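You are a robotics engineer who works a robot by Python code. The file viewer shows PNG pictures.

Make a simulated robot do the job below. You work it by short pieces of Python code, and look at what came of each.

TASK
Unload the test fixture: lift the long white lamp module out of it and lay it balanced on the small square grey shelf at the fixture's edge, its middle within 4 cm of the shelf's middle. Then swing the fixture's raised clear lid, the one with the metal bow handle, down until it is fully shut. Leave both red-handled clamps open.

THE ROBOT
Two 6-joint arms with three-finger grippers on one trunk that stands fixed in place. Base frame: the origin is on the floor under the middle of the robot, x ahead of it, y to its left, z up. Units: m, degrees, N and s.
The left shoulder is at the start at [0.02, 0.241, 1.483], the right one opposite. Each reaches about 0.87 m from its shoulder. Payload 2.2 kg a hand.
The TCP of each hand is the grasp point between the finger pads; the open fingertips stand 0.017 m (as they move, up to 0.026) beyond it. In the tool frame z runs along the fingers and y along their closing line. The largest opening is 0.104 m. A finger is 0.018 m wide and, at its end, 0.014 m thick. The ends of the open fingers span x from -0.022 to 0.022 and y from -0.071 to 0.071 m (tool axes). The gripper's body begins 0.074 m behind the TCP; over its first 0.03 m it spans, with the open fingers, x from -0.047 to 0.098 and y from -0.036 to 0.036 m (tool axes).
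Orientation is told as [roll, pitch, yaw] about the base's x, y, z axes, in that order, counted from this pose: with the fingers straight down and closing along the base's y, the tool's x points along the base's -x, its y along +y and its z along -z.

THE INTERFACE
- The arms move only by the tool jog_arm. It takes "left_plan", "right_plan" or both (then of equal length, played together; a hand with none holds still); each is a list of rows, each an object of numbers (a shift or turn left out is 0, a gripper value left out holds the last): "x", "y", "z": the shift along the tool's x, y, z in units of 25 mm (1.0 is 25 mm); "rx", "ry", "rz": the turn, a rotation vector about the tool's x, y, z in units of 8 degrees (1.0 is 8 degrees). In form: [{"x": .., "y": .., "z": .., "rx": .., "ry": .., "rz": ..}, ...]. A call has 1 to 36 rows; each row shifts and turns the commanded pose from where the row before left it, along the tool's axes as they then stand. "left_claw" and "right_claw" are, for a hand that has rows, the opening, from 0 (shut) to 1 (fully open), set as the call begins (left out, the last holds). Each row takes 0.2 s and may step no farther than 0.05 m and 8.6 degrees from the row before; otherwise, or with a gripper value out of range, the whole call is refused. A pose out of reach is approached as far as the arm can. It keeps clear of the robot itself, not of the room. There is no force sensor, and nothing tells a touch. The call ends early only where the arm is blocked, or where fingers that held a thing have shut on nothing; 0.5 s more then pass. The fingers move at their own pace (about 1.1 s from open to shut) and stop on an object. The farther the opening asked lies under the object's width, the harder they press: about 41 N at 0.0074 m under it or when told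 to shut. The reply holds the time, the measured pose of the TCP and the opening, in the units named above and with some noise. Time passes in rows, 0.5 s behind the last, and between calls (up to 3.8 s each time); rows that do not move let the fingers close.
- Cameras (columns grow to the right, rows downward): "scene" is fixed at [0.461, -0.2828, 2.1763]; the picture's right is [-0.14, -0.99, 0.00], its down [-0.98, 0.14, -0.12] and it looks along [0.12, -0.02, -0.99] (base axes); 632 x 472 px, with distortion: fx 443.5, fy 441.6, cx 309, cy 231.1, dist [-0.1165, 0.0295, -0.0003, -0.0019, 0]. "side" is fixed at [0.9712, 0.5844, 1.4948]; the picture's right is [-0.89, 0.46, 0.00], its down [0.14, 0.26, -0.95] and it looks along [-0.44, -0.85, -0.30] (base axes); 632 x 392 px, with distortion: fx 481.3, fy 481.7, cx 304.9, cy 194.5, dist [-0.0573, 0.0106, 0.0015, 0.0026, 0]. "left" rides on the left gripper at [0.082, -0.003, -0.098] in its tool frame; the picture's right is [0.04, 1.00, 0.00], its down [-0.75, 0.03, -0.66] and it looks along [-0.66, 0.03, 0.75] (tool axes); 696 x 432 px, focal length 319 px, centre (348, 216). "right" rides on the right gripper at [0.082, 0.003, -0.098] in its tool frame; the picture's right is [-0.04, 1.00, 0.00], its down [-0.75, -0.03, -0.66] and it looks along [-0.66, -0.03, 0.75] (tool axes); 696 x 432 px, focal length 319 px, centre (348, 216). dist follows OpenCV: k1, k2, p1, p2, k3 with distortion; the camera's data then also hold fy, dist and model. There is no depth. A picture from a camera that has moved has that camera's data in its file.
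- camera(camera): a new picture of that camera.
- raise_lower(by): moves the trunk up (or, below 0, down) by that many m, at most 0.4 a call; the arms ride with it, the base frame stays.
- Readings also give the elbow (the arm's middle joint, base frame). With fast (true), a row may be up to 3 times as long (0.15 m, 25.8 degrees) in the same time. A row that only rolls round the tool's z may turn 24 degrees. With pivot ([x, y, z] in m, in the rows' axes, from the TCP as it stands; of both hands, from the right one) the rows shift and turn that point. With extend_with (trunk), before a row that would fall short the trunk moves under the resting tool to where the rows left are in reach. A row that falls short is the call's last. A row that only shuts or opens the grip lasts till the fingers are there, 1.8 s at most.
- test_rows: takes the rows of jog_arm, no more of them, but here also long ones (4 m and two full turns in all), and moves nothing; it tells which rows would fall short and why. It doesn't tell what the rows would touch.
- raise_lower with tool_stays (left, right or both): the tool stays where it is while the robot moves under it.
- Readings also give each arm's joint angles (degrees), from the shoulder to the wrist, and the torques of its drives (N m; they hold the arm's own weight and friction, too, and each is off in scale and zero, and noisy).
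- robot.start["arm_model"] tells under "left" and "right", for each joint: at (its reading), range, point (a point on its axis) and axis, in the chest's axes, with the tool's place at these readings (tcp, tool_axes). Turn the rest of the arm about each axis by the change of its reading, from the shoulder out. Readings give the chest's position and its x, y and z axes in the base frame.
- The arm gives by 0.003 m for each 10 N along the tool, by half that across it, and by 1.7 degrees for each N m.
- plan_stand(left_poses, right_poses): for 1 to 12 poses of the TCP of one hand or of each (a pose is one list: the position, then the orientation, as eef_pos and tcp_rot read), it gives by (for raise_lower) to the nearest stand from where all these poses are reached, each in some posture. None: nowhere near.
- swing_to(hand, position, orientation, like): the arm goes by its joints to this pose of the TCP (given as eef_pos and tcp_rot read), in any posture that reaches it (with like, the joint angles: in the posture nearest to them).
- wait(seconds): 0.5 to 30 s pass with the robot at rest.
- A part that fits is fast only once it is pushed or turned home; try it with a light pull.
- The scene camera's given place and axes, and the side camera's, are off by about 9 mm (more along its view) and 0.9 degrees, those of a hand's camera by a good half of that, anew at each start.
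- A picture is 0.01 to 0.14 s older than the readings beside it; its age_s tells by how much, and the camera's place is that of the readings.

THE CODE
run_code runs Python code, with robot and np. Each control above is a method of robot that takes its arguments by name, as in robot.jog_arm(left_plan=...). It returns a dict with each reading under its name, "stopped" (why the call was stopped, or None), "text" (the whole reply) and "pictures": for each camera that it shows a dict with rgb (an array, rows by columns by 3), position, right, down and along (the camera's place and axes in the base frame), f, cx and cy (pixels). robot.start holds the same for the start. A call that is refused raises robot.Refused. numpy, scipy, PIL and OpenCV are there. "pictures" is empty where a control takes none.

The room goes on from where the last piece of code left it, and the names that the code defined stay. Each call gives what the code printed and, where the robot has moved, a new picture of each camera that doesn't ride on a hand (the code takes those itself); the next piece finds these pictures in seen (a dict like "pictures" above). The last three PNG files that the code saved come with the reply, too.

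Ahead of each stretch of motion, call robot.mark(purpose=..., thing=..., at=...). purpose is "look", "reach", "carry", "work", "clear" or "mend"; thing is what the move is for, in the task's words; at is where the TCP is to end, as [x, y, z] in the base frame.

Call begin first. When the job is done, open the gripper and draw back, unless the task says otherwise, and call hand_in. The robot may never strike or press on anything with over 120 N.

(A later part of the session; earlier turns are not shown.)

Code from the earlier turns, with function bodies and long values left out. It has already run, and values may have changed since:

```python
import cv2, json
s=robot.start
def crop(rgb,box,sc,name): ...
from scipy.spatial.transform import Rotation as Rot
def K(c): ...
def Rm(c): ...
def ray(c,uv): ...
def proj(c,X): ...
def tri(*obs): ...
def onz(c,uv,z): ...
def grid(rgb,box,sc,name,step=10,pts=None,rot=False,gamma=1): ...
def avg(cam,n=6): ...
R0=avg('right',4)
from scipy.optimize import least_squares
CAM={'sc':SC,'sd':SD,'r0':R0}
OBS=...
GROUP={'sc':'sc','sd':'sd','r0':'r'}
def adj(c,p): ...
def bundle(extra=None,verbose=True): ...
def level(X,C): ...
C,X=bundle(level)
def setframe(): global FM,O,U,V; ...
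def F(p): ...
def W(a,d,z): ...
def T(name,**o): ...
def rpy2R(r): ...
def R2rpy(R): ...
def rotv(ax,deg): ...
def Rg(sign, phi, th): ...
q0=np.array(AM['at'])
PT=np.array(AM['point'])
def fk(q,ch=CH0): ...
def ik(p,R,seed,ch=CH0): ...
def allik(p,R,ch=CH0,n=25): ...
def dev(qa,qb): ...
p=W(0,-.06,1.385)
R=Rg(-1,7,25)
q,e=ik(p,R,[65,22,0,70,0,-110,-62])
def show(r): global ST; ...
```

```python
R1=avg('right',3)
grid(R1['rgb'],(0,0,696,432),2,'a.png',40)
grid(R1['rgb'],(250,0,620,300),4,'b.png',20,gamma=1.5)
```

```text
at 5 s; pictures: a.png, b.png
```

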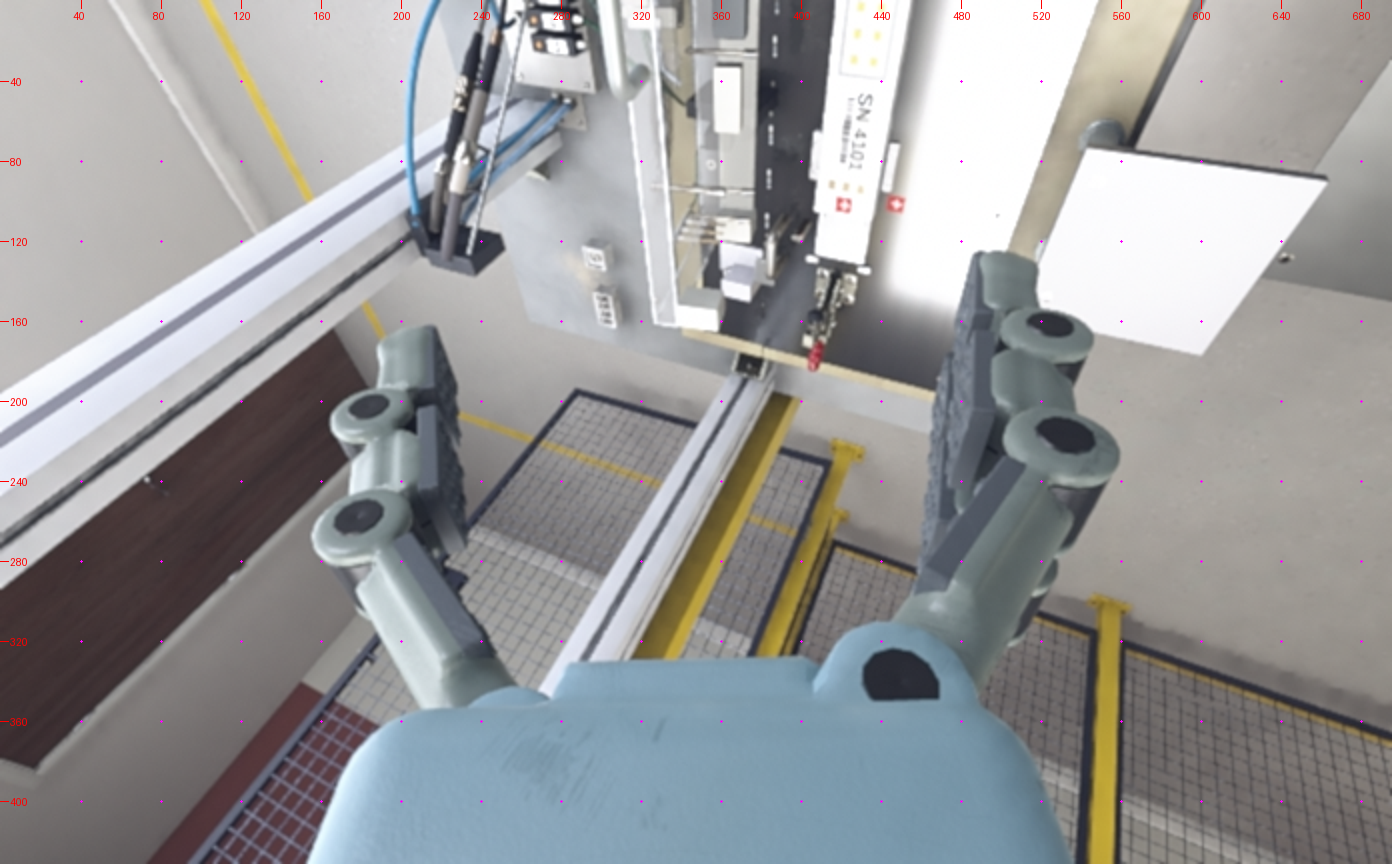

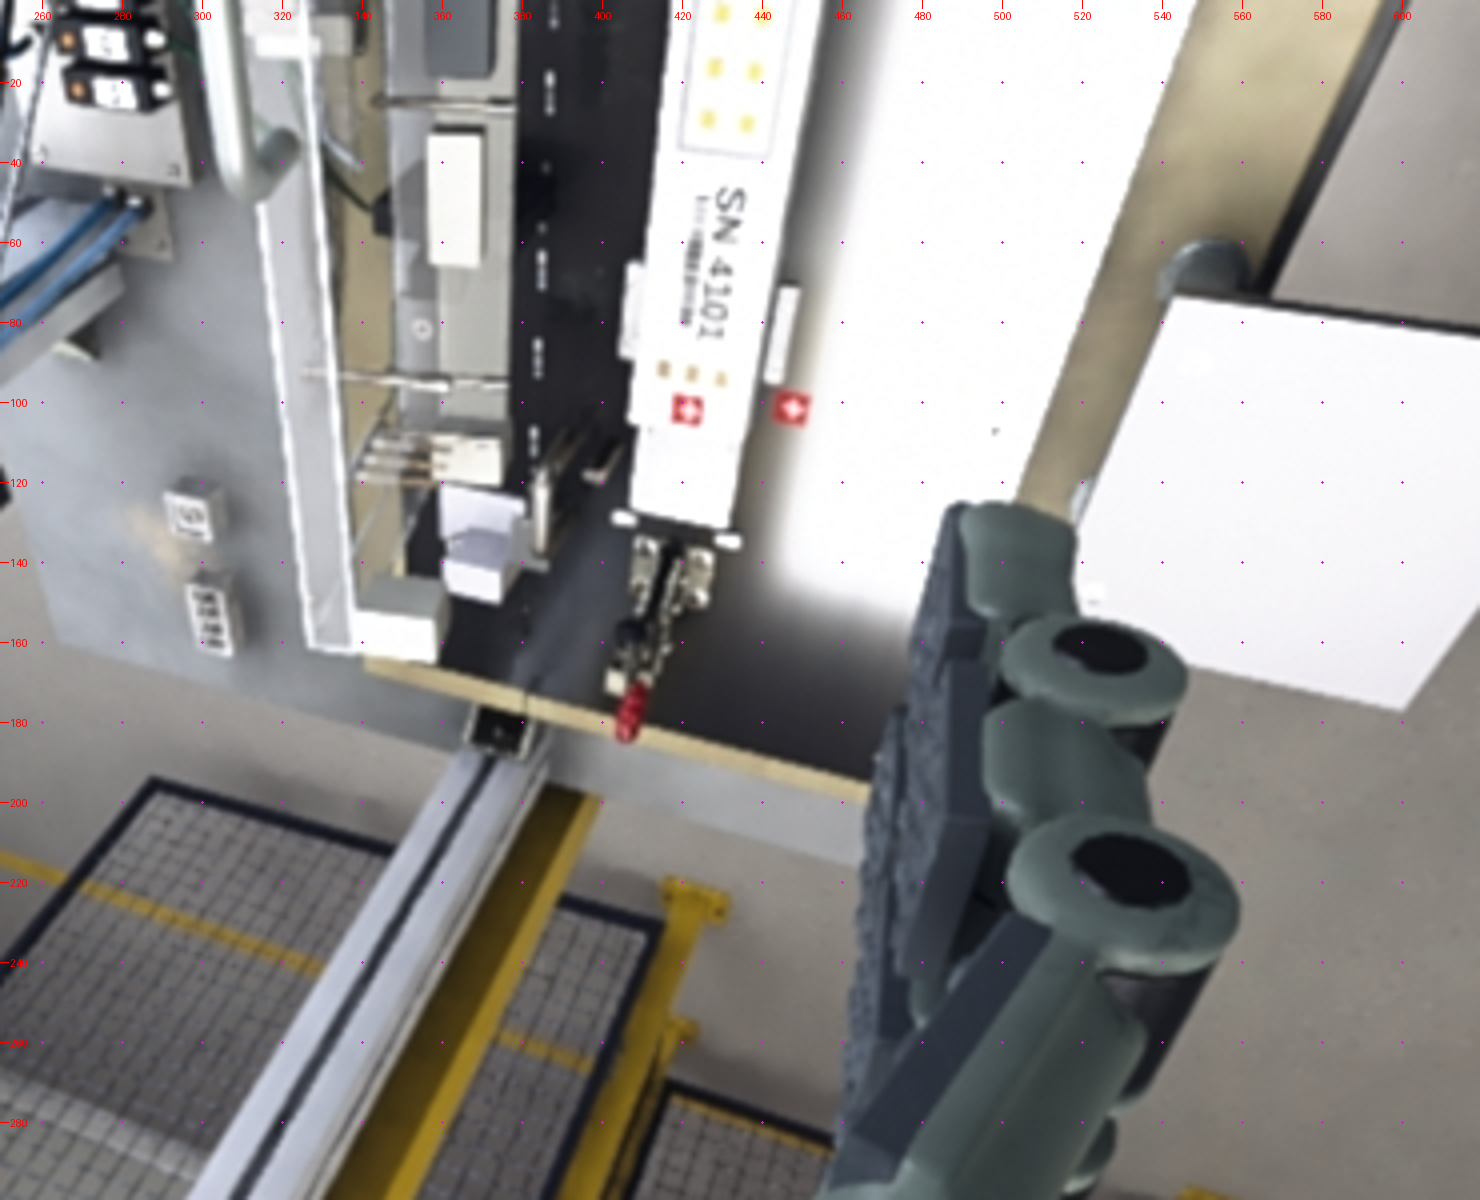

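```python
CAM['r1']=R1;GROUP['r1']='r'
for n,uv in dict(mred=(421.5,102),pred=(447.3,101.6),led1=(426.5,29.3),led2=(436.2,30.3),shB=(543,73.3),shC=(663,88.7),shD=(600.3,176.7),s1=(522.7,148),p2=(498,107)).items(): OBS[n]['r1']=uv
OBS['lidTLb']=dict(sc=(338.7,118),sd=(127.6,209),r0=(354,291.5),r1=(326.5,162))
OBS['bTLo']=dict(sc=(327.5,133.7),sd=(146.5,214.7),r0=(368.3,279),r1=(358.5,165))
OBS['bTLi']=dict(sc=(333.5,137.7),sd=(151.5,211.5),r0=(362.7,275.3),r1=(358,154.3))
C,X=bundle(level)
mid=(X['mred']+X['mblk'])/2;print(F(mid),F(X['lidTLb']))
if np.linalg.norm(F(mid)-[0,0,.961])<.01:
    r=robot.raise_lower(by=-.32);print(r['text']);show(r)
    R2=avg('right',3);grid(R2['rgb'],(0,0,696,432),2,'a.png',40,gamma=1.4)
```

```text
cost 19.68372445158834
r [ 2.1  2.9 -3.1] [ 0.55 -0.13 -0.21]
sc [ 4.4 -4.3 10.8] [-1.1  -0.37  0.07]
sd [ 2.3  5.9 -3. ] [ 0.79  0.   -0.41]
shA [ 0.7149 -0.2366  1.0085] {'sc': [-0.7, -0.2], 'sd': [0.0, -0.1], 'r0': [-0.4, -0.4]}
shB [ 0.6229 -0.3299  1.0084] {'sc': [0.0, -0.1], 'sd': [-0.0, 0.1], 'r0': [0.1, 0.1], 'r1': [0.1, -0.3]}
shC [ 0.5352 -0.2427  1.0077] {'sc': [0.4, 0.2], 'sd': [-0.0, -0.0], 'r0': [0.0, 0.1], 'r1': [0.1, 0.4]}
shD [ 0.6264 -0.1501  1.0081] {'sc': [-0.2, 0.2], 'sd': [-0.2, -0.0], 'r1': [-0.0, -0.1]}
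s1 [ 0.6897 -0.2427  1.0086] {'sc': [0.2, -0.5], 'sd': [0.5, 0.1], 'r0': [0.1, 0.3], 'r1': [0.1, -0.3]}
s2 [ 0.627  -0.3053  1.0093] {'sc': [0.2, -0.2], 'sd': [0.5, 0.1], 'r0': [-0.0, 0.2]}
mred [ 0.7969 -0.3745  0.9643] {'sc': [-0.1, 0.1], 'sd': [-0.0, 0.0], 'r0': [0.0, -0.1], 'r1': [-0.3, -0.1]}
pred [ 0.7689 -0.346   0.9477] {'sc': [-0.1, -0.2], 'sd': [0.3, 0.3], 'r0': [-0.3, 0.0], 'r1': [-0.1, 0.0]}
mblk [ 0.541  -0.6317  0.9639] {'sc': [-0.1, 0.1], 'sd': [0.3, -0.0], 'r0': [-0.1, 0.3]}
pc1 [ 0.838  -0.1435  0.947 ] {'sc': [0.4, 0.2], 'sd': [-0.2, -0.1], 'r0': [0.5, 0.1]}
pc2 [ 1.0342 -0.3386  0.9464] {'sc': [-0.1, 0.1], 'sd': [-0.0, -0.4], 'r0': [0.1, 0.3]}
p1 [ 0.8346 -0.1673  0.9479] {'sc': [-0.1, 0.1], 'sd': [0.1, 0.3], 'r0': [-0.3, 0.0]}
p2 [ 0.7082 -0.2943  0.9476] {'sc': [-0.0, 0.1], 'sd': [-0.3, 0.1], 'r0': [-0.0, -0.1], 'r1': [0.2, -0.0]}
p3 [ 0.5611 -0.4427  0.9473] {'sc': [0.0, 0.0], 'r0': [0.0, 0.0]}
p4 [ 0.4975 -0.506   0.9473] {'sc': [-0.0, -0.1], 'r0': [0.1, -0.2], 'sd': [-0.3, -0.1]}
p5 [ 0.4344 -0.5697  0.9474] {'sc': [-0.0, -0.1], 'r0': [-0.0, -0.1]}
brass [ 0.4437 -0.6462  0.9576] {'sc': [-0.1, -0.1], 'r0': [-0.0, -0.1], 'sd': [-0.1, -0.1]}
wpin [ 0.5103 -0.6015  0.9475] {'sc': [0.0, 0.1], 'r0': [0.1, -0.1], 'sd': [-0.3, -0.1]}
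led1 [ 0.7243 -0.4577  0.9642] {'sc': [0.1, -0.0], 'r0': [-0.1, -0.1], 'r1': [-0.0, 0.2]}
led2 [ 0.7145 -0.4483  0.9643] {'sc': [-0.2, 0.1], 'r0': [-0.1, -0.1], 'r1': [-0.2, 0.0]}
led3 [ 0.5737 -0.6095  0.9642] {'sc': [0.1, 0.0], 'r0': [0.1, 0.0]}
led4 [ 0.564  -0.5999  0.9642] {'sc': [-0.1, -0.0], 'r0': [-0.1, -0.0]}
lidTLb [ 0.8664 -0.4255  1.1501] {'sc': [-0.0, -0.0], 'sd': [-0.1, -0.1], 'r0': [0.1, 0.3], 'r1': [0.5, -0.6]}
bTLo [ 0.8334 -0.3938  1.1418] {'sc': [0.2, -0.0], 'sd': [-0.0, -0.1], 'r0': [0.3, -0.2], 'r1': [-0.2, -0.0]}
bTLi [ 0.8207 -0.4065  1.142 ] {'sc': [0.2, 0.2], 'sd': [-0.0, 0.2], 'r0': [-0.2, 0.0], 'r1': [0.0, 0.6]}
[ 3.900e-03 -4.000e-04  9.641e-01] [0.1982 0.0849 1.1501]
t: 10.1
left_eef_pos: [0.6151, 0.2396, 0.8483]
left_tcp_rot: [-0.1, 0.0, 0.0]
left_grip_width: 0.104
left_joint angles: [52.3, 0.0, 0.0, 67.6, 0.0, -115.3, 0.0]
left_joint torques: [29.4, 0.09, -2.57, 9.4, -0.48, 0.03, -0.31]
left_elbow: [0.3151, 0.2398, 0.9553]
right_eef_pos: [0.629, -0.4642, 1.0435]
right_tcp_rot: [-23.8, -5.4, 47.9]
right_grip_width: 0.1039
right_joint angles: [62.7, 24.4, 0.0, 79.2, 8.5, -115.1, -59.8]
right_joint torques: [20.53, 4.94, 0.38, 5.42, -0.16, 0.66, 0.11]
right_elbow: [0.3208, -0.3825, 1.023]
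trunk travel left (down, up): [-0.355, 0.387]
chest position: [0.0223, 0.0001, 1.1619]
chest axes: [[0.9967, 0.0, -0.081], [0.0, 1.0, 0.0001], [0.081, -0.0001, 0.9967]]
t 10.1 stopped None pos [0.629, -0.4642, 1.0435] F [ 0.0033 -0.0561  1.0435] rot [-23.8, -5.4, 47.9] grip 0.1039
 q [62.7, 24.4, 0.0, 79.2, 8.5, -115.1, -59.8] tq [20.53, 4.94, 0.38, 5.42, -0.16, 0.66, 0.11] chest [0.0223, 0.0001, 1.1619] [0.9967, 0.0, -0.081]
at 10 s; pictures: scene, side, a.png
```

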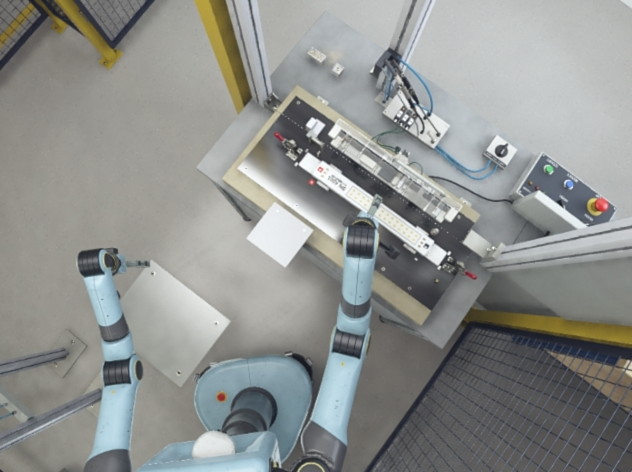

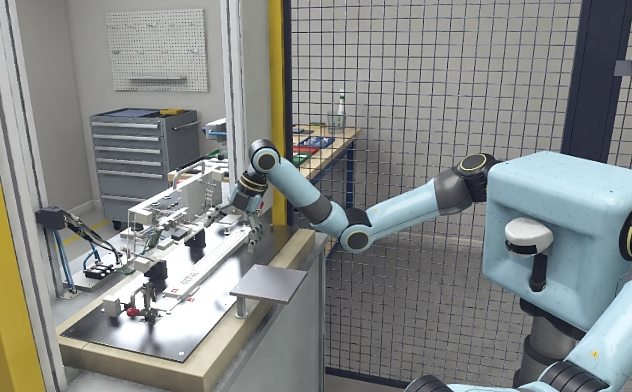

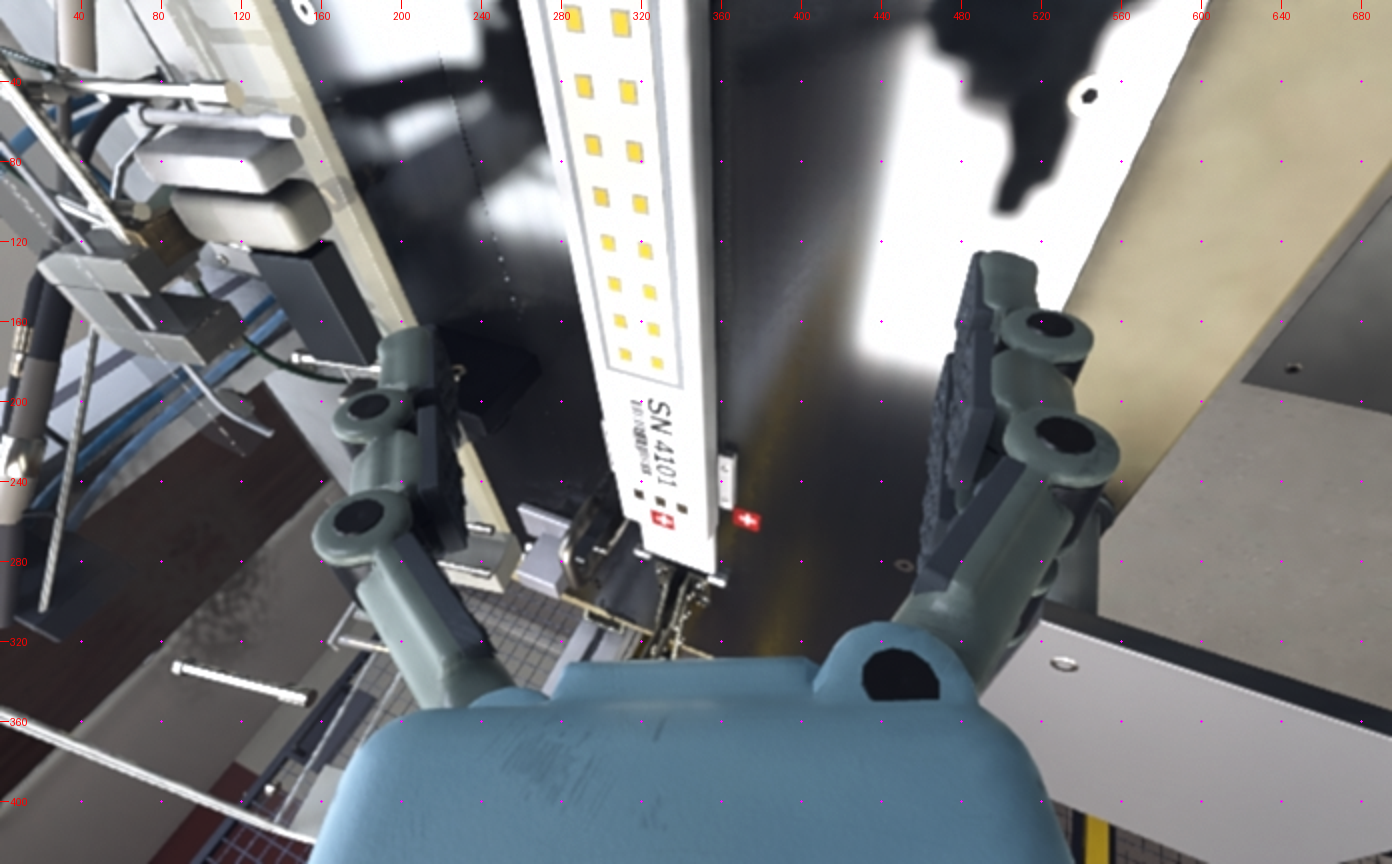

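```python
grid(R2['rgb'],(280,150,560,350),5,'a.png',20,gamma=1.3)
grid(R1['rgb'],(150,110,570,360),3,'b.png',20,gamma=.7)
SD2=avg('side',3)
grid(SD2['rgb'],(180,130,310,280),8,'c.png',10,gamma=1.2)
c2=adj(R2,np.r_[np.array([2.1,2.9,-3.1])/1000,np.radians([.55,-.13,-.21])])
for n in ['mred','pred','led1','led2','p2','p3','shB','s2']: print(n,proj(c2,X[n]).round(1))
# LED centroids
def leds(c):
    im=c['rgb'].astype(int);m=((im[...,0]-im[...,2])>70)&(im[...,1]>190)
    n,lab,st,ce=cv2.connectedComponentsWithStats(m.astype(np.uint8))
    return [(ce[i].round(1).tolist(),int(st[i,4])) for i in range(1,n) if st[i,4]>8]
print(leds(R2))
```

```text
mred [[331.5 260.6]]
pred [[373.5 260.4]]
led1 [[313.2 177.5]]
led2 [[328.8 181.4]]
p2 [[453.  282.7]]
p3 [[546.8  46.5]]
shB [[523.1 310.6]]
s2 [[535.8 334.6]]
[([286.3, 9.0], 66), ([310.0, 11.3], 69), ([291.5, 42.9], 49), ([313.6, 45.8], 52), ([296.1, 72.4], 41), ([316.7, 75.4], 43), ([300.0, 98.0], 33), ([319.5, 101.8], 37), ([303.8, 121.3], 26), ([322.0, 125.0], 27), ([306.8, 141.8], 22), ([324.1, 145.9], 21), ([309.5, 160.0], 18), ([326.2, 164.3], 18), ([312.3, 176.9], 14), ([328.0, 181.0], 17)]
at 10 s; pictures: a.png, b.png, c.png
```

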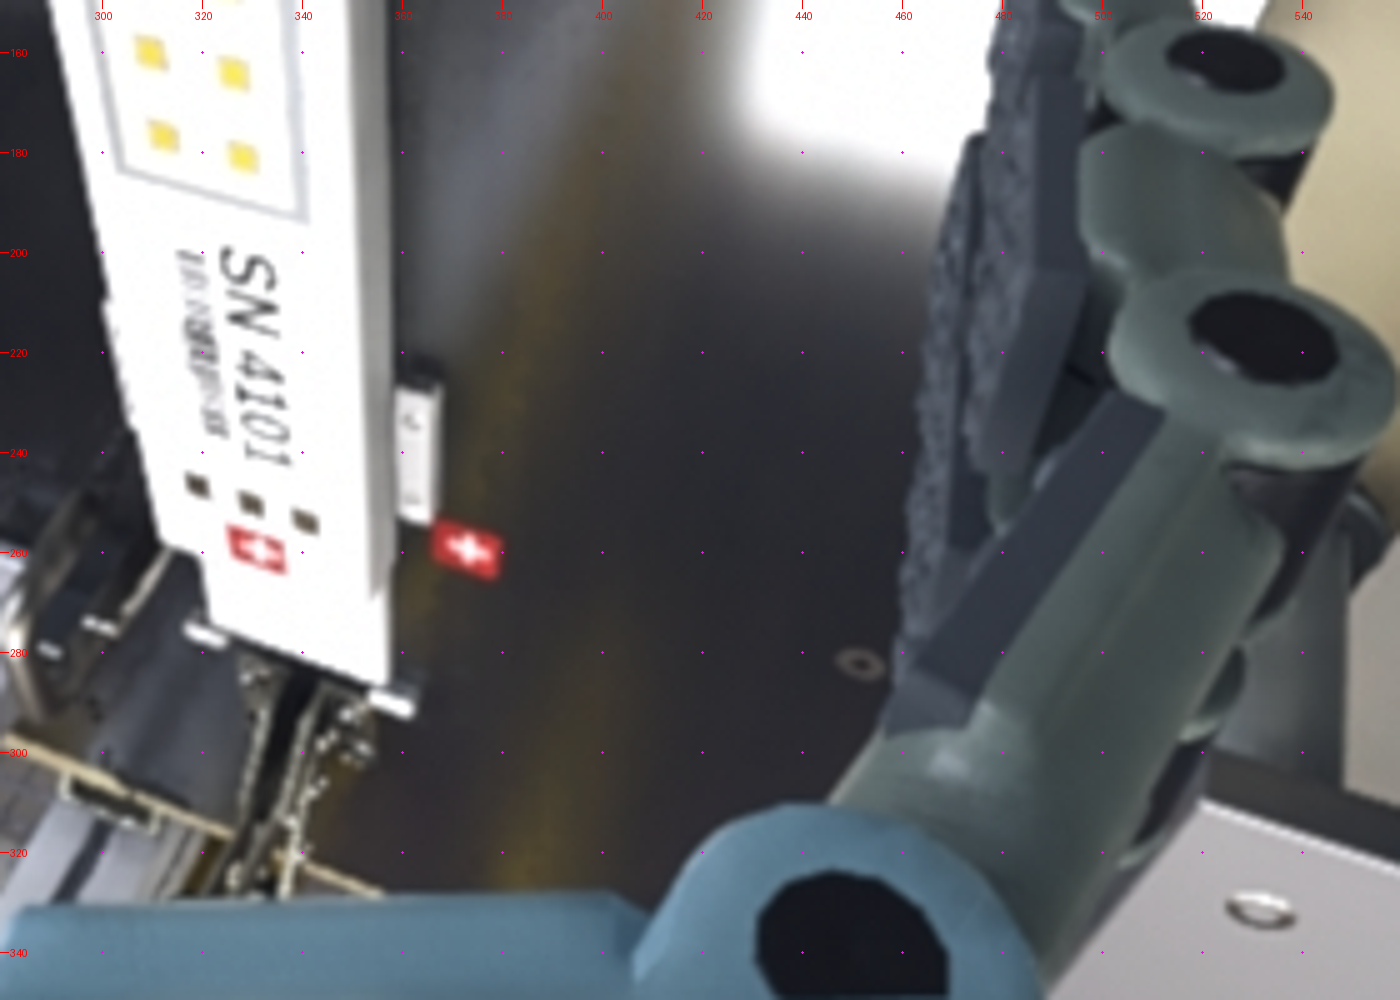

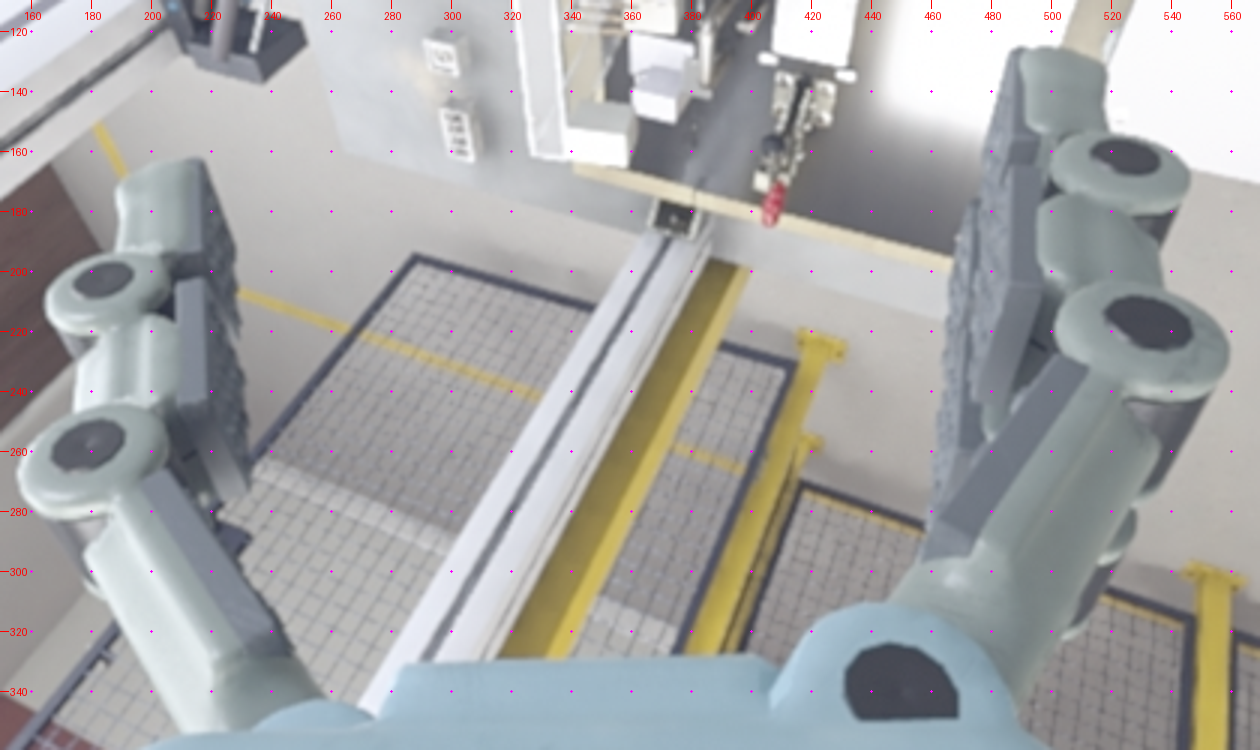

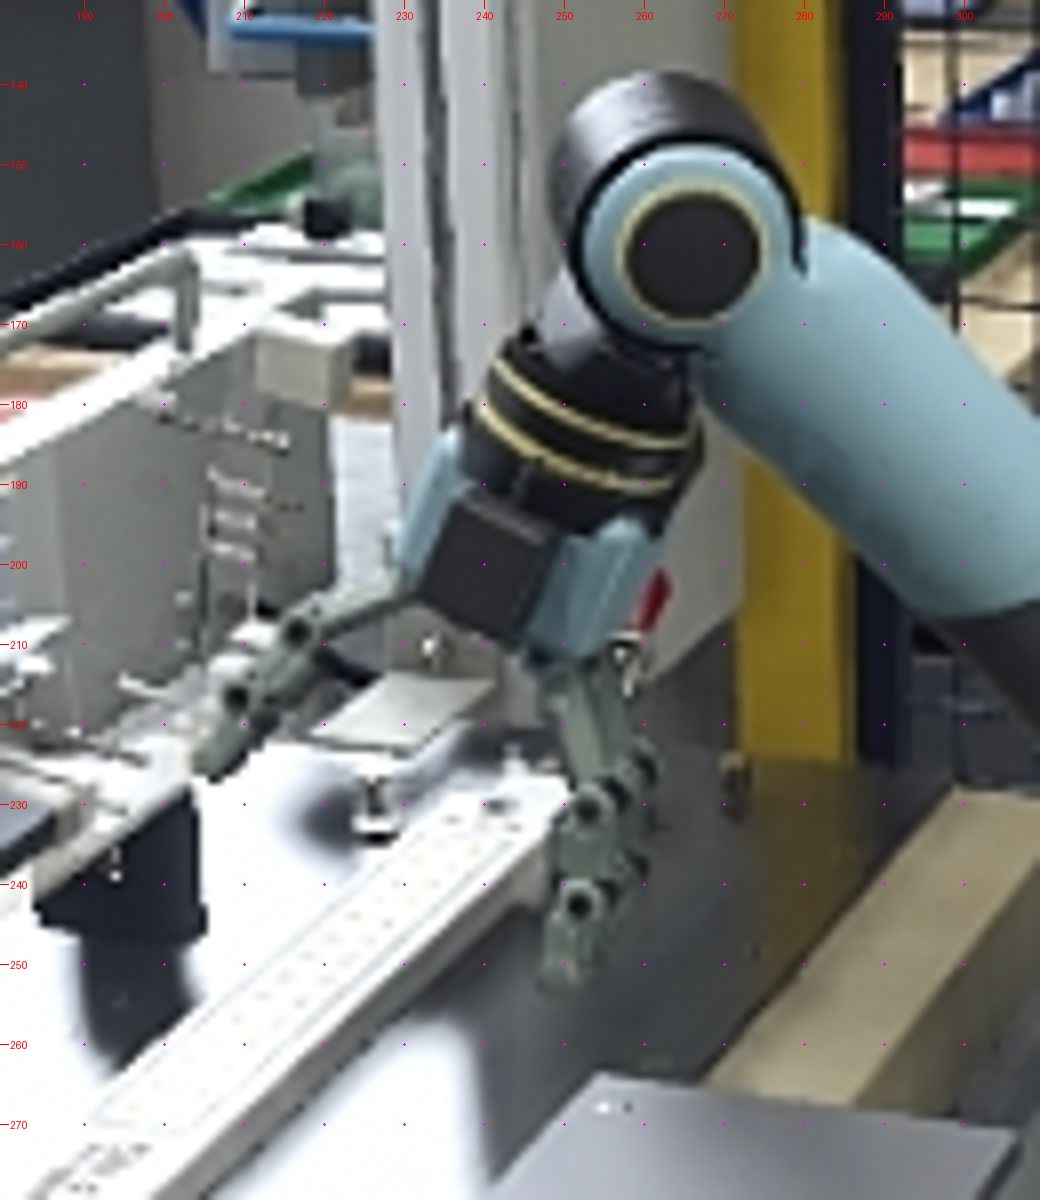

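```python
CAM['r2']=R2;GROUP['r2']='r'
for n,uv in dict(mred=(331,259.6),pred=(373,259.4),led1=(312.3,176.9),led2=(328,181),p2=(451.6,282.1),p3=(544.2,47.2),s2=(531.8,331.6),shB=(519.5,309.3)).items(): OBS[n]['r2']=uv
def pose(r,h='right'): return np.array(r[h+'_eef_pos']),rpy2R(r[h+'_tcp_rot'])
P2=pose(ST)
# tool pose consistent with a hand picture
Rct=np.array([[-.04,1,0],[-.7548,-.03,-.6554],[-.6548,-.0271,.7553]])
Rct=Rm(R0)@rpy2R([0,0,0]);u_,_,v_=np.linalg.svd(Rct);Rct=u_@v_
print(Rct,P2[1].T@(R2['position']-P2[0]),Rm(R2)@P2[1])
FING=[('r2',P2,+1,[(184,202.8),(179,257.5),(524.6,161.8),(532.3,217)],1.0),
('sd',P2,-1,[(209,216.5),(216.7,208.3),(251.8,242.2),(253.2,230.5)],.6),
('sd',pose(s,'left'),-1,[(401.3,301.3),(408.3,284.3),(469.8,361.3),(465.3,333)],1.0)]
def bundle2(verbose=True):
    gs=sorted(set(GROUP.values()));names=list(OBS)
    hv=[k for k in CAM if GROUP[k] in('r','l')]
    X0=np.array([tri(*[(CAM[k],uv) for k,uv in OBS[n].items()])[0] for n in names])
    ng=len(gs)*6;nh=len(hv)*6;k0=np.array([.0105,.013,.064,.064,-.008,-.033])
    def unpack(x):
        G={g:x[6*i:6*i+6] for i,g in enumerate(gs)}
        H={k:x[ng+6*i:ng+6*i+6] for i,k in enumerate(hv)}
        C={k:adj(CAM[k],G[GROUP[k]]+H.get(k,0)) for k in CAM}
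        X=dict(zip(names,x[ng+nh:-6].reshape(-1,3)));return G,H,C,X,x[-6:]
    def fr(C,kk):
        r=[];w,o,y1,y2,z1,z2=kk
        for k,(p,R),sx,uv,sg in FING:
            pts=np.array([[sx*w,-y1,z1],[sx*w,-y2,z2],[sx*(w+o),y1,z1],[sx*(w+o),y2,z2]])
            r+=list(((proj(C[k],pts@R.T+p)-uv)/sg).ravel())
        p,R=P2
        r+=list(((proj(C['r2'],np.array([[.009,-.052,.017],[.022,.052,.017]])@R.T+p)-[(217,162.5),(486,125.5)])/2.5).ravel())
        return r
    def f(x):
        G,H,C,X,kk=unpack(x);r=[]
        for g in gs:
            sg=np.array([.005,.005,.008]+[np.radians(.55)]*3) if g in('sc','sd') else np.array([.003]*3+[np.radians(.33)]*3)
            r+=list(G[g]/sg)
        for k in hv: r+=list(H[k]/np.array([.0005]*3+[np.radians(.08)]*3))
        for k in CAM:
            ns=[n for n in names if k in OBS[n]]
            if ns: r+=list(((proj(C[k],[X[n] for n in ns])-np.array([OBS[n][k] for n in ns]))/(.5 if k in('sc','sd','r0') else .7)).ravel())
        r+=level(X,C)+fr(C,kk)+list((kk-k0)/[.0015,.0005,.003,.003,.01,.01])
        return np.array(r)
    sol=least_squares(f,np.r_[np.zeros(ng+nh),X0.ravel(),k0],x_scale=.01,loss='soft_l1',f_scale=2)
    G,H,C,X,kk=unpack(sol.x)
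    print('cost',sol.cost,'kk',kk.round(4),np.round(fr(C,kk),1))
    for g in gs: print(g,np.round(G[g][:3]*1000,1),np.round(np.degrees(G[g][3:]),2))
    if verbose:
        for n in names: print(n,F(X[n]),{k:np.round(proj(C[k],X[n])[0]-uv,1).tolist() for k,uv in OBS[n].items()})
    return G,C,X
G,C,X=bundle2()
```

```text
[[-4.04083396e-02  9.99182925e-01  8.05503142e-04]
 [-7.54724537e-01 -2.99937814e-02 -6.55355817e-01]
 [-6.54796182e-01 -2.70897734e-02  7.55319869e-01]] [ 0.08156179  0.0037878  -0.09880064] [[-3.94268496e-02  9.99246532e-01 -8.13750558e-04]
 [-7.54666404e-01 -3.02203231e-02 -6.55328903e-01]
 [-6.54877672e-01 -2.51999383e-02  7.55246832e-01]]
cost 44.24524529842327 kk [ 0.0069  0.0131  0.0635  0.054  -0.0063 -0.0348] [-0.5 -0.7 -0.1 -0.1 -0.1  0.3  0.1 -0.1  0.8 -0.3  0.1 -0.2  0.5 -0.
 -0.2 -0.3  0.7  0.4 -0.1  0.4 -0.2 -0.1  0.3 -0.2  4.3  0.6 -5.   0.9]
r [-0.7  1.3 -4.2] [ 0.85 -0.16 -0.03]
sc [ 5.3 -3.6  7.1] [-1.24 -0.41  0.2 ]
sd [ 4.1  7.5 -6.3] [ 0.68  0.19 -0.62]
shA [ 0.2255 -0.153   1.0081] {'sc': [-0.7, -0.2], 'sd': [-0.0, -0.0], 'r0': [-0.5, -0.4]}
shB [ 0.0942 -0.1518  1.0082] {'sc': [0.1, -0.2], 'sd': [-0.2, 0.1], 'r0': [0.1, 0.3], 'r1': [-0.2, -0.2], 'r2': [0.4, -0.2]}
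shC [ 0.0935 -0.2762  1.0069] {'sc': [0.5, 0.2], 'sd': [-0.1, -0.1], 'r0': [0.1, 0.2], 'r1': [0.2, 0.4]}
shD [ 0.2242 -0.2774  1.0075] {'sc': [-0.2, 0.3], 'sd': [-0.2, -0.1], 'r1': [-0.1, -0.0]}
s1 [ 0.2033 -0.1666  1.0084] {'sc': [0.2, -0.5], 'sd': [0.4, 0.1], 'r0': [0.1, 0.3], 'r1': [0.1, -0.3]}
s2 [ 0.1145 -0.1661  1.0084] {'sc': [0.3, -0.4], 'sd': [0.1, 0.4], 'r0': [-0.2, 0.3], 'r2': [0.3, 0.1]}
mred [0.1859 0.003  0.9646] {'sc': [-0.1, 0.1], 'sd': [0.0, 0.1], 'r0': [0.1, -0.1], 'r1': [-0.3, -0.2], 'r2': [-0.1, 0.1]}
pred [ 0.1862 -0.0371  0.9478] {'sc': [-0.1, -0.1], 'sd': [0.3, 0.3], 'r0': [-0.2, -0.1], 'r1': [0.0, -0.1], 'r2': [-0.3, 0.1]}
mblk [-0.1782  0.0038  0.9643] {'sc': [-0.1, 0.1], 'sd': [0.3, 0.1], 'r0': [-0.1, 0.3]}
pc1 [ 0.3792 -0.1316  0.9469] {'sc': [0.4, 0.2], 'sd': [-0.2, -0.2], 'r0': [0.6, 0.1]}
pc2 [0.3797 0.1463 0.947 ] {'sc': [-0.1, 0.0], 'sd': [-0.0, -0.2], 'r0': [0.1, 0.0]}
p1 [ 0.3599 -0.1171  0.9479] {'sc': [-0.1, 0.0], 'sd': [0.1, 0.2], 'r0': [-0.3, -0.0]}
p2 [ 0.18   -0.1168  0.9478] {'sc': [-0.1, 0.1], 'sd': [-0.3, -0.1], 'r0': [0.1, -0.1], 'r1': [0.2, 0.0], 'r2': [-0.0, -0.2]}
p3 [-0.03   -0.1159  0.9473] {'sc': [0.1, 0.0], 'r0': [0.0, 0.0], 'r2': [0.0, 0.0]}
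p4 [-0.1199 -0.1162  0.9474] {'sc': [0.0, -0.0], 'r0': [0.1, -0.2], 'sd': [-0.3, -0.2]}
p5 [-0.2098 -0.1158  0.9475] {'sc': [-0.0, -0.1], 'r0': [-0.0, -0.1]}
brass [-0.2574 -0.055   0.958 ] {'sc': [-0.2, -0.1], 'r0': [-0.1, -0.1], 'sd': [-0.1, -0.1]}
wpin [-0.1785 -0.0395  0.9479] {'sc': [0.0, 0.2], 'r0': [0.1, -0.1], 'sd': [-0.3, -0.1]}
led1 [0.0754 0.0107 0.9644] {'sc': [0.1, -0.1], 'r0': [-0.1, -0.1], 'r1': [-0.1, -0.0], 'r2': [0.0, 0.1]}
led2 [ 0.0751 -0.0031  0.9645] {'sc': [-0.2, 0.1], 'r0': [-0.1, -0.2], 'r1': [-0.2, -0.1], 'r2': [-0.0, 0.1]}
led3 [-0.1392  0.0114  0.9644] {'sc': [0.1, 0.0], 'r0': [0.1, 0.0]}
led4 [-0.1393 -0.0024  0.9645] {'sc': [-0.1, -0.0], 'r0': [-0.1, -0.0]}
lidTLb [0.1988 0.0879 1.1515] {'sc': [-0.0, -0.0], 'sd': [-0.1, -0.1], 'r0': [0.1, 0.3], 'r1': [0.4, -0.5]}
bTLo [0.1979 0.0421 1.1429] {'sc': [0.2, 0.0], 'sd': [-0.0, -0.0], 'r0': [0.3, -0.2], 'r1': [-0.3, 0.0]}
bTLi [0.1798 0.0421 1.1431] {'sc': [0.2, 0.2], 'sd': [-0.0, 0.2], 'r0': [-0.2, 0.0], 'r1': [-0.0, 0.6]}
at 10 s; pictures: none, as the robot has not moved
```

```python
import inspect
def bundle2(verbose=True):
    gs=sorted(set(GROUP.values()));names=list(OBS)
    hv=[k for k in CAM if GROUP[k] in('r','l')]
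    X0=np.array([tri(*[(CAM[k],uv) for k,uv in OBS[n].items()])[0] for n in names])
    ng=len(gs)*6;nh=len(hv)*6;k0=np.array([.009,.013,.064,.055,-.008,-.033])
    def unpack(x):
        G={g:x[6*i:6*i+6] for i,g in enumerate(gs)}
        H={k:x[ng+6*i:ng+6*i+6] for i,k in enumerate(hv)}
        C={k:adj(CAM[k],G[GROUP[k]]+H.get(k,0)) for k in CAM}
        X=dict(zip(names,x[ng+nh:-6].reshape(-1,3)));return G,H,C,X,x[-6:]
    def fr(C,kk):
        r=[];w,o,y1,y2,z1,z2=kk
        for k,(p,R),sx,uv,sg in FING:
            pts=np.array([[sx*w,-y1,z1],[sx*w,-y2,z2],[sx*(w+o),y1,z1],[sx*(w+o),y2,z2]])
            r+=list(((proj(C[k],pts@R.T+p)-uv)/sg).ravel())
        p,R=P2
        r+=list(((proj(C['r2'],np.array([[.009,-.0565,.017],[.022,.0565,.017]])@R.T+p)-[(217,162.5),(486,125.5)])/2.5).ravel())
        return r
    def f(x):
        G,H,C,X,kk=unpack(x);r=[]
        for g in gs:
            sg=np.array([.005,.005,.008]+[np.radians(.55)]*3) if g in('sc','sd') else np.array([.003]*3+[np.radians(.33)]*3)
            r+=list(G[g]/sg)
        for k in hv: r+=list(H[k]/np.array([.0005]*3+[np.radians(.08)]*3))
        for k in CAM:
            ns=[n for n in names if k in OBS[n]]
            if ns: r+=list(((proj(C[k],[X[n] for n in ns])-np.array([OBS[n][k] for n in ns]))/(.5 if k in('sc','sd','r0') else .7)).ravel())
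        r+=level(X,C)+fr(C,kk)+list((kk-k0)/[.0015,.0005,.005,.005,.01,.01])
        return np.array(r)
    sol=least_squares(f,np.r_[np.zeros(ng+nh),X0.ravel(),k0],x_scale=.01,loss='soft_l1',f_scale=2)
    G,H,C,X,kk=unpack(sol.x)
    print('cost',sol.cost,'kk',kk.round(4),np.round(fr(C,kk),1))
    for g in gs: print(g,np.round(G[g][:3]*1000,1),np.round(np.degrees(G[g][3:]),2))
    return G,C,X
G,C,X=bundle2();setframe()
for n in ['mred','mblk','p2','p3','shA','shB','shC','shD','led1','led2']: print(n,F(X[n]))
zt=X['led1'][2];zp=X['p3'][2]
print('far top edge',[F(onz(C['r2'],uv,zt)) for uv in [(258.5,0),(289.3,150),(311,257)]])
print('near top edge',[F(onz(C['r2'],uv,zt)) for uv in [(344.5,0),(349.3,150),(353.3,267)]])
print('near bottom edge',[F(onz(C['r2'],uv,zp)) for uv in [(356,0),(357,150),(357.7,220)]])
def chest(r): return np.array(r['chest position']),np.array(r['chest axes']).T
def ikc(p,R,seed=None,r=None):
    r=r or ST;cp,cR=chest(r)
    return ik(cR.T@(p-cp),cR.T@R,seed if seed is not None else r['right_joint angles'],np.zeros(3))
cp,cR=chest(ST);SH=cp+cR@PT[1];print('shoulder',F(SH),'check',cR@fk(np.array(ST['right_joint angles']),np.zeros(3))[0]+cp,ST['right_eef_pos'])
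for a,phi,th in [(0,0,5),(0,5,5),(0,7,4),(0,7,5),(0,10,4),(0,10,3),(-.01,7,4),(-.01,7,3),(-.015,5,3),(-.015,8,2),(-.02,7,2),(-.02,5,3)]:
    R=Rg(-1,phi,th);tip=W(a,0,zp+.006);p=tip-.024*R[:,2];w=p-.212*R[:,2]
    q,e=ikc(p,R);print(a,phi,th,round(np.linalg.norm(w-SH),4),q.round(1),round(e,4))
```

```text
cost 26.18749206531657 kk [ 0.0075  0.0131  0.0634  0.0539 -0.008  -0.0365] [-0.4 -0.5 -0.  -0.  -0.1  0.3  0.  -0.1  0.7 -0.3 -0.  -0.2  0.4  0.
 -0.3 -0.3  0.6  0.4 -0.2  0.4 -0.3 -0.1  0.2 -0.3  0.9  0.4 -1.1  0.5]
r [-0.6  2.1 -5.6] [ 0.8  -0.12 -0.05]
sc [ 5.2 -3.7  6. ] [-1.21 -0.43  0.17]
sd [ 3.5  6.6 -5.6] [ 0.66  0.14 -0.61]
ang 45.24235325081906 [ 0.67068663 -0.50597072  0.        ]
mred [0.182  0.     0.9659]
mblk [-0.182  -0.      0.9656]
p2 [ 0.1765 -0.1197  0.949 ]
p3 [-0.0336 -0.1194  0.9487]
shA [ 0.2221 -0.1558  1.0094]
shB [ 0.0908 -0.155   1.0095]
shC [ 0.0904 -0.2793  1.0083]
shD [ 0.221  -0.2802  1.0088]
led1 [0.0715 0.0075 0.9657]
led2 [ 0.0713 -0.0064  0.9658]
far top edge [array([-0.047 ,  0.0243,  0.9657]), array([0.0499, 0.0243, 0.9657]), array([0.1907, 0.0247, 0.9657])]
near top edge [array([-0.0503, -0.0259,  0.9657]), array([ 0.0371, -0.0255,  0.9657]), array([ 0.1815, -0.0252,  0.9657])]
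near bottom edge [array([-0.0461, -0.0248,  0.9487]), array([ 0.0491, -0.0241,  0.9487]), array([ 0.1279, -0.0237,  0.9487])]
shoulder [-0.2547 -0.6333  1.1606] check [ 0.6290869  -0.46385038  1.04429602] [0.629, -0.4642, 1.0435]
0 0 5 0.6642 [ 91.9  22.3   0.   10.6  -0.9 -93.1 -67.5] 0.006
0 5 5 0.6566 [ 83.5  24.4   0.   26.2   7.6 -99.5 -67.6] 0.0
0 7 4 0.6576 [ 84.1  25.2   0.   24.9   9.8 -99.  -68. ] 0.0
0 7 5 0.6538 [  81.7   25.3    0.    29.5   10.5 -100.4  -67.4] 0.0
0 10 4 0.6536 [  81.3   26.5    0.    29.7   14.3 -100.3  -67.6] 0.0
0 10 3 0.6574 [ 83.7  26.4   0.   25.2  13.5 -99.  -68.4] 0.0
-0.01 7 4 0.6542 [  81.9   26.3    0.    29.    11.1 -101.2  -68.1] 0.0
-0.01 7 3 0.6581 [ 84.4  26.1   0.   24.2  10.3 -99.7 -68.8] 0.0
-0.015 5 3 0.6592 [ 85.4  25.8   0.   22.6   7.8 -99.7 -69.1] 0.0
-0.015 8 2 0.6591 [ 85.1  26.9   0.   22.7  11.4 -99.6 -69.5] 0.0
-0.02 7 2 0.6588 [  84.9   27.     0.    23.2   10.6 -100.2  -69.6] 0.0
-0.02 5 3 0.6575 [  84.1   26.3    0.    25.1    8.6 -100.9  -69.2] 0.0
at 10 s; pictures: none, as the robot has not moved
```

```python
from scipy.spatial.transform import Slerp
def now(n=3):
    global ST
    rs=[robot.camera(camera='right') for i in range(n)]
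    if 'right_eef_pos' not in rs[0]: return pose(ST)
    ST=rs[-1]
    return np.mean([r['right_eef_pos'] for r in rs],0),Rot.from_matrix([rpy2R(r['right_tcp_rot']) for r in rs]).mean().as_matrix()
def seg(A,B,n,ease=True):
    sl=Slerp([0,1],Rot.from_matrix([A[1],B[1]]));t=np.arange(1,n+1)/n
    if ease: t=.5*t+.5*(3*t**2-2*t**3)
    return [(A[0]+(B[0]-A[0])*u,sl(min(u,1)).as_matrix()) for u in t]
def rows(A,poses):
    out=[];p,R=A
    for p2,R2_ in poses:
        d=R.T@(p2-p)/.025;w=np.degrees(Rot.from_matrix(R.T@R2_).as_rotvec())/8
        out.append(dict(zip(['x','y','z','rx','ry','rz'],[round(float(v),5) for v in np.r_[d,w]])));p,R=p2,R2_
    return out
def chk(poses):
    q=ST['right_joint angles']
    for p,R in poses:
        q,e=ikc(p,R,q);print('  ',F(p),q.round(0),round(e,4))
def hand(n=3): return adj(avg('right',n),G['r'])
A=now()
RGp=Rg(-1,7,3.5)
PRE=(W(-.011,-.0035,1.015),RGp)
ps=seg(A,PRE,7);chk(ps)
rw=rows(A,ps);t=robot.test_rows(right_plan=rw);print(t['text'])
if 'short' not in t['text']:
    r=robot.jog_arm(right_plan=rw,right_claw=.635);show(r)
    R3=avg('right',3);c3=adj(R3,G['r']);P3=now()
    pts=proj(c3,[W(a,d,.9657) for a in(-.06,-.03,0,.03,.1,.19) for d in(-.0255,.0243)]+[X['mred'],X['pred'],X['led1'],X['led2']])
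    grid(R3['rgb'],(0,0,696,432),2,'a.png',40,pts=pts,gamma=1.2)
    SD3=avg('side',3);grid(SD3['rgb'],(150,140,290,300),8,'b.png',10,gamma=1.2)
```

```text
[-8.0000e-04 -5.3500e-02  1.0407e+00] [  64.   25.    0.   76.   10. -115.  -60.] 0.0
   [-0.0024 -0.0456  1.0366] [  66.   25.    0.   71.   11. -114.  -61.] 0.0
   [-0.0043 -0.0362  1.0318] [  69.   26.    0.   64.   12. -113.  -62.] 0.0
   [-0.0064 -0.0263  1.0267] [  73.   26.    0.   56.   12. -112.  -63.] 0.0
   [-0.0083 -0.0169  1.0219] [  77.   26.    0.   47.   12. -110.  -65.] 0.0
   [-0.0099 -0.009   1.0178] [  82.   26.    0.   36.   11. -107.  -67.] 0.0
   [-0.011  -0.0035  1.015 ] [  87.   26.    0.   25.    9. -103.  -69.] 0.0
every row is in reach
t 12.0 stopped None pos [0.6605, -0.5112, 1.0157] F [-0.0109 -0.0036  1.0157] rot [-3.5, -6.7, 46.0] grip 0.0661
 q [87.7, 25.6, 0.0, 25.0, 8.5, -103.0, -68.8] tq [23.07, 2.35, 0.52, 7.11, 0.21, 0.07, 0.07] chest [0.0224, 0.0001, 1.1618] [0.9967, 0.0, -0.0812]
at 12 s; pictures: scene, side, a.png, b.png
```

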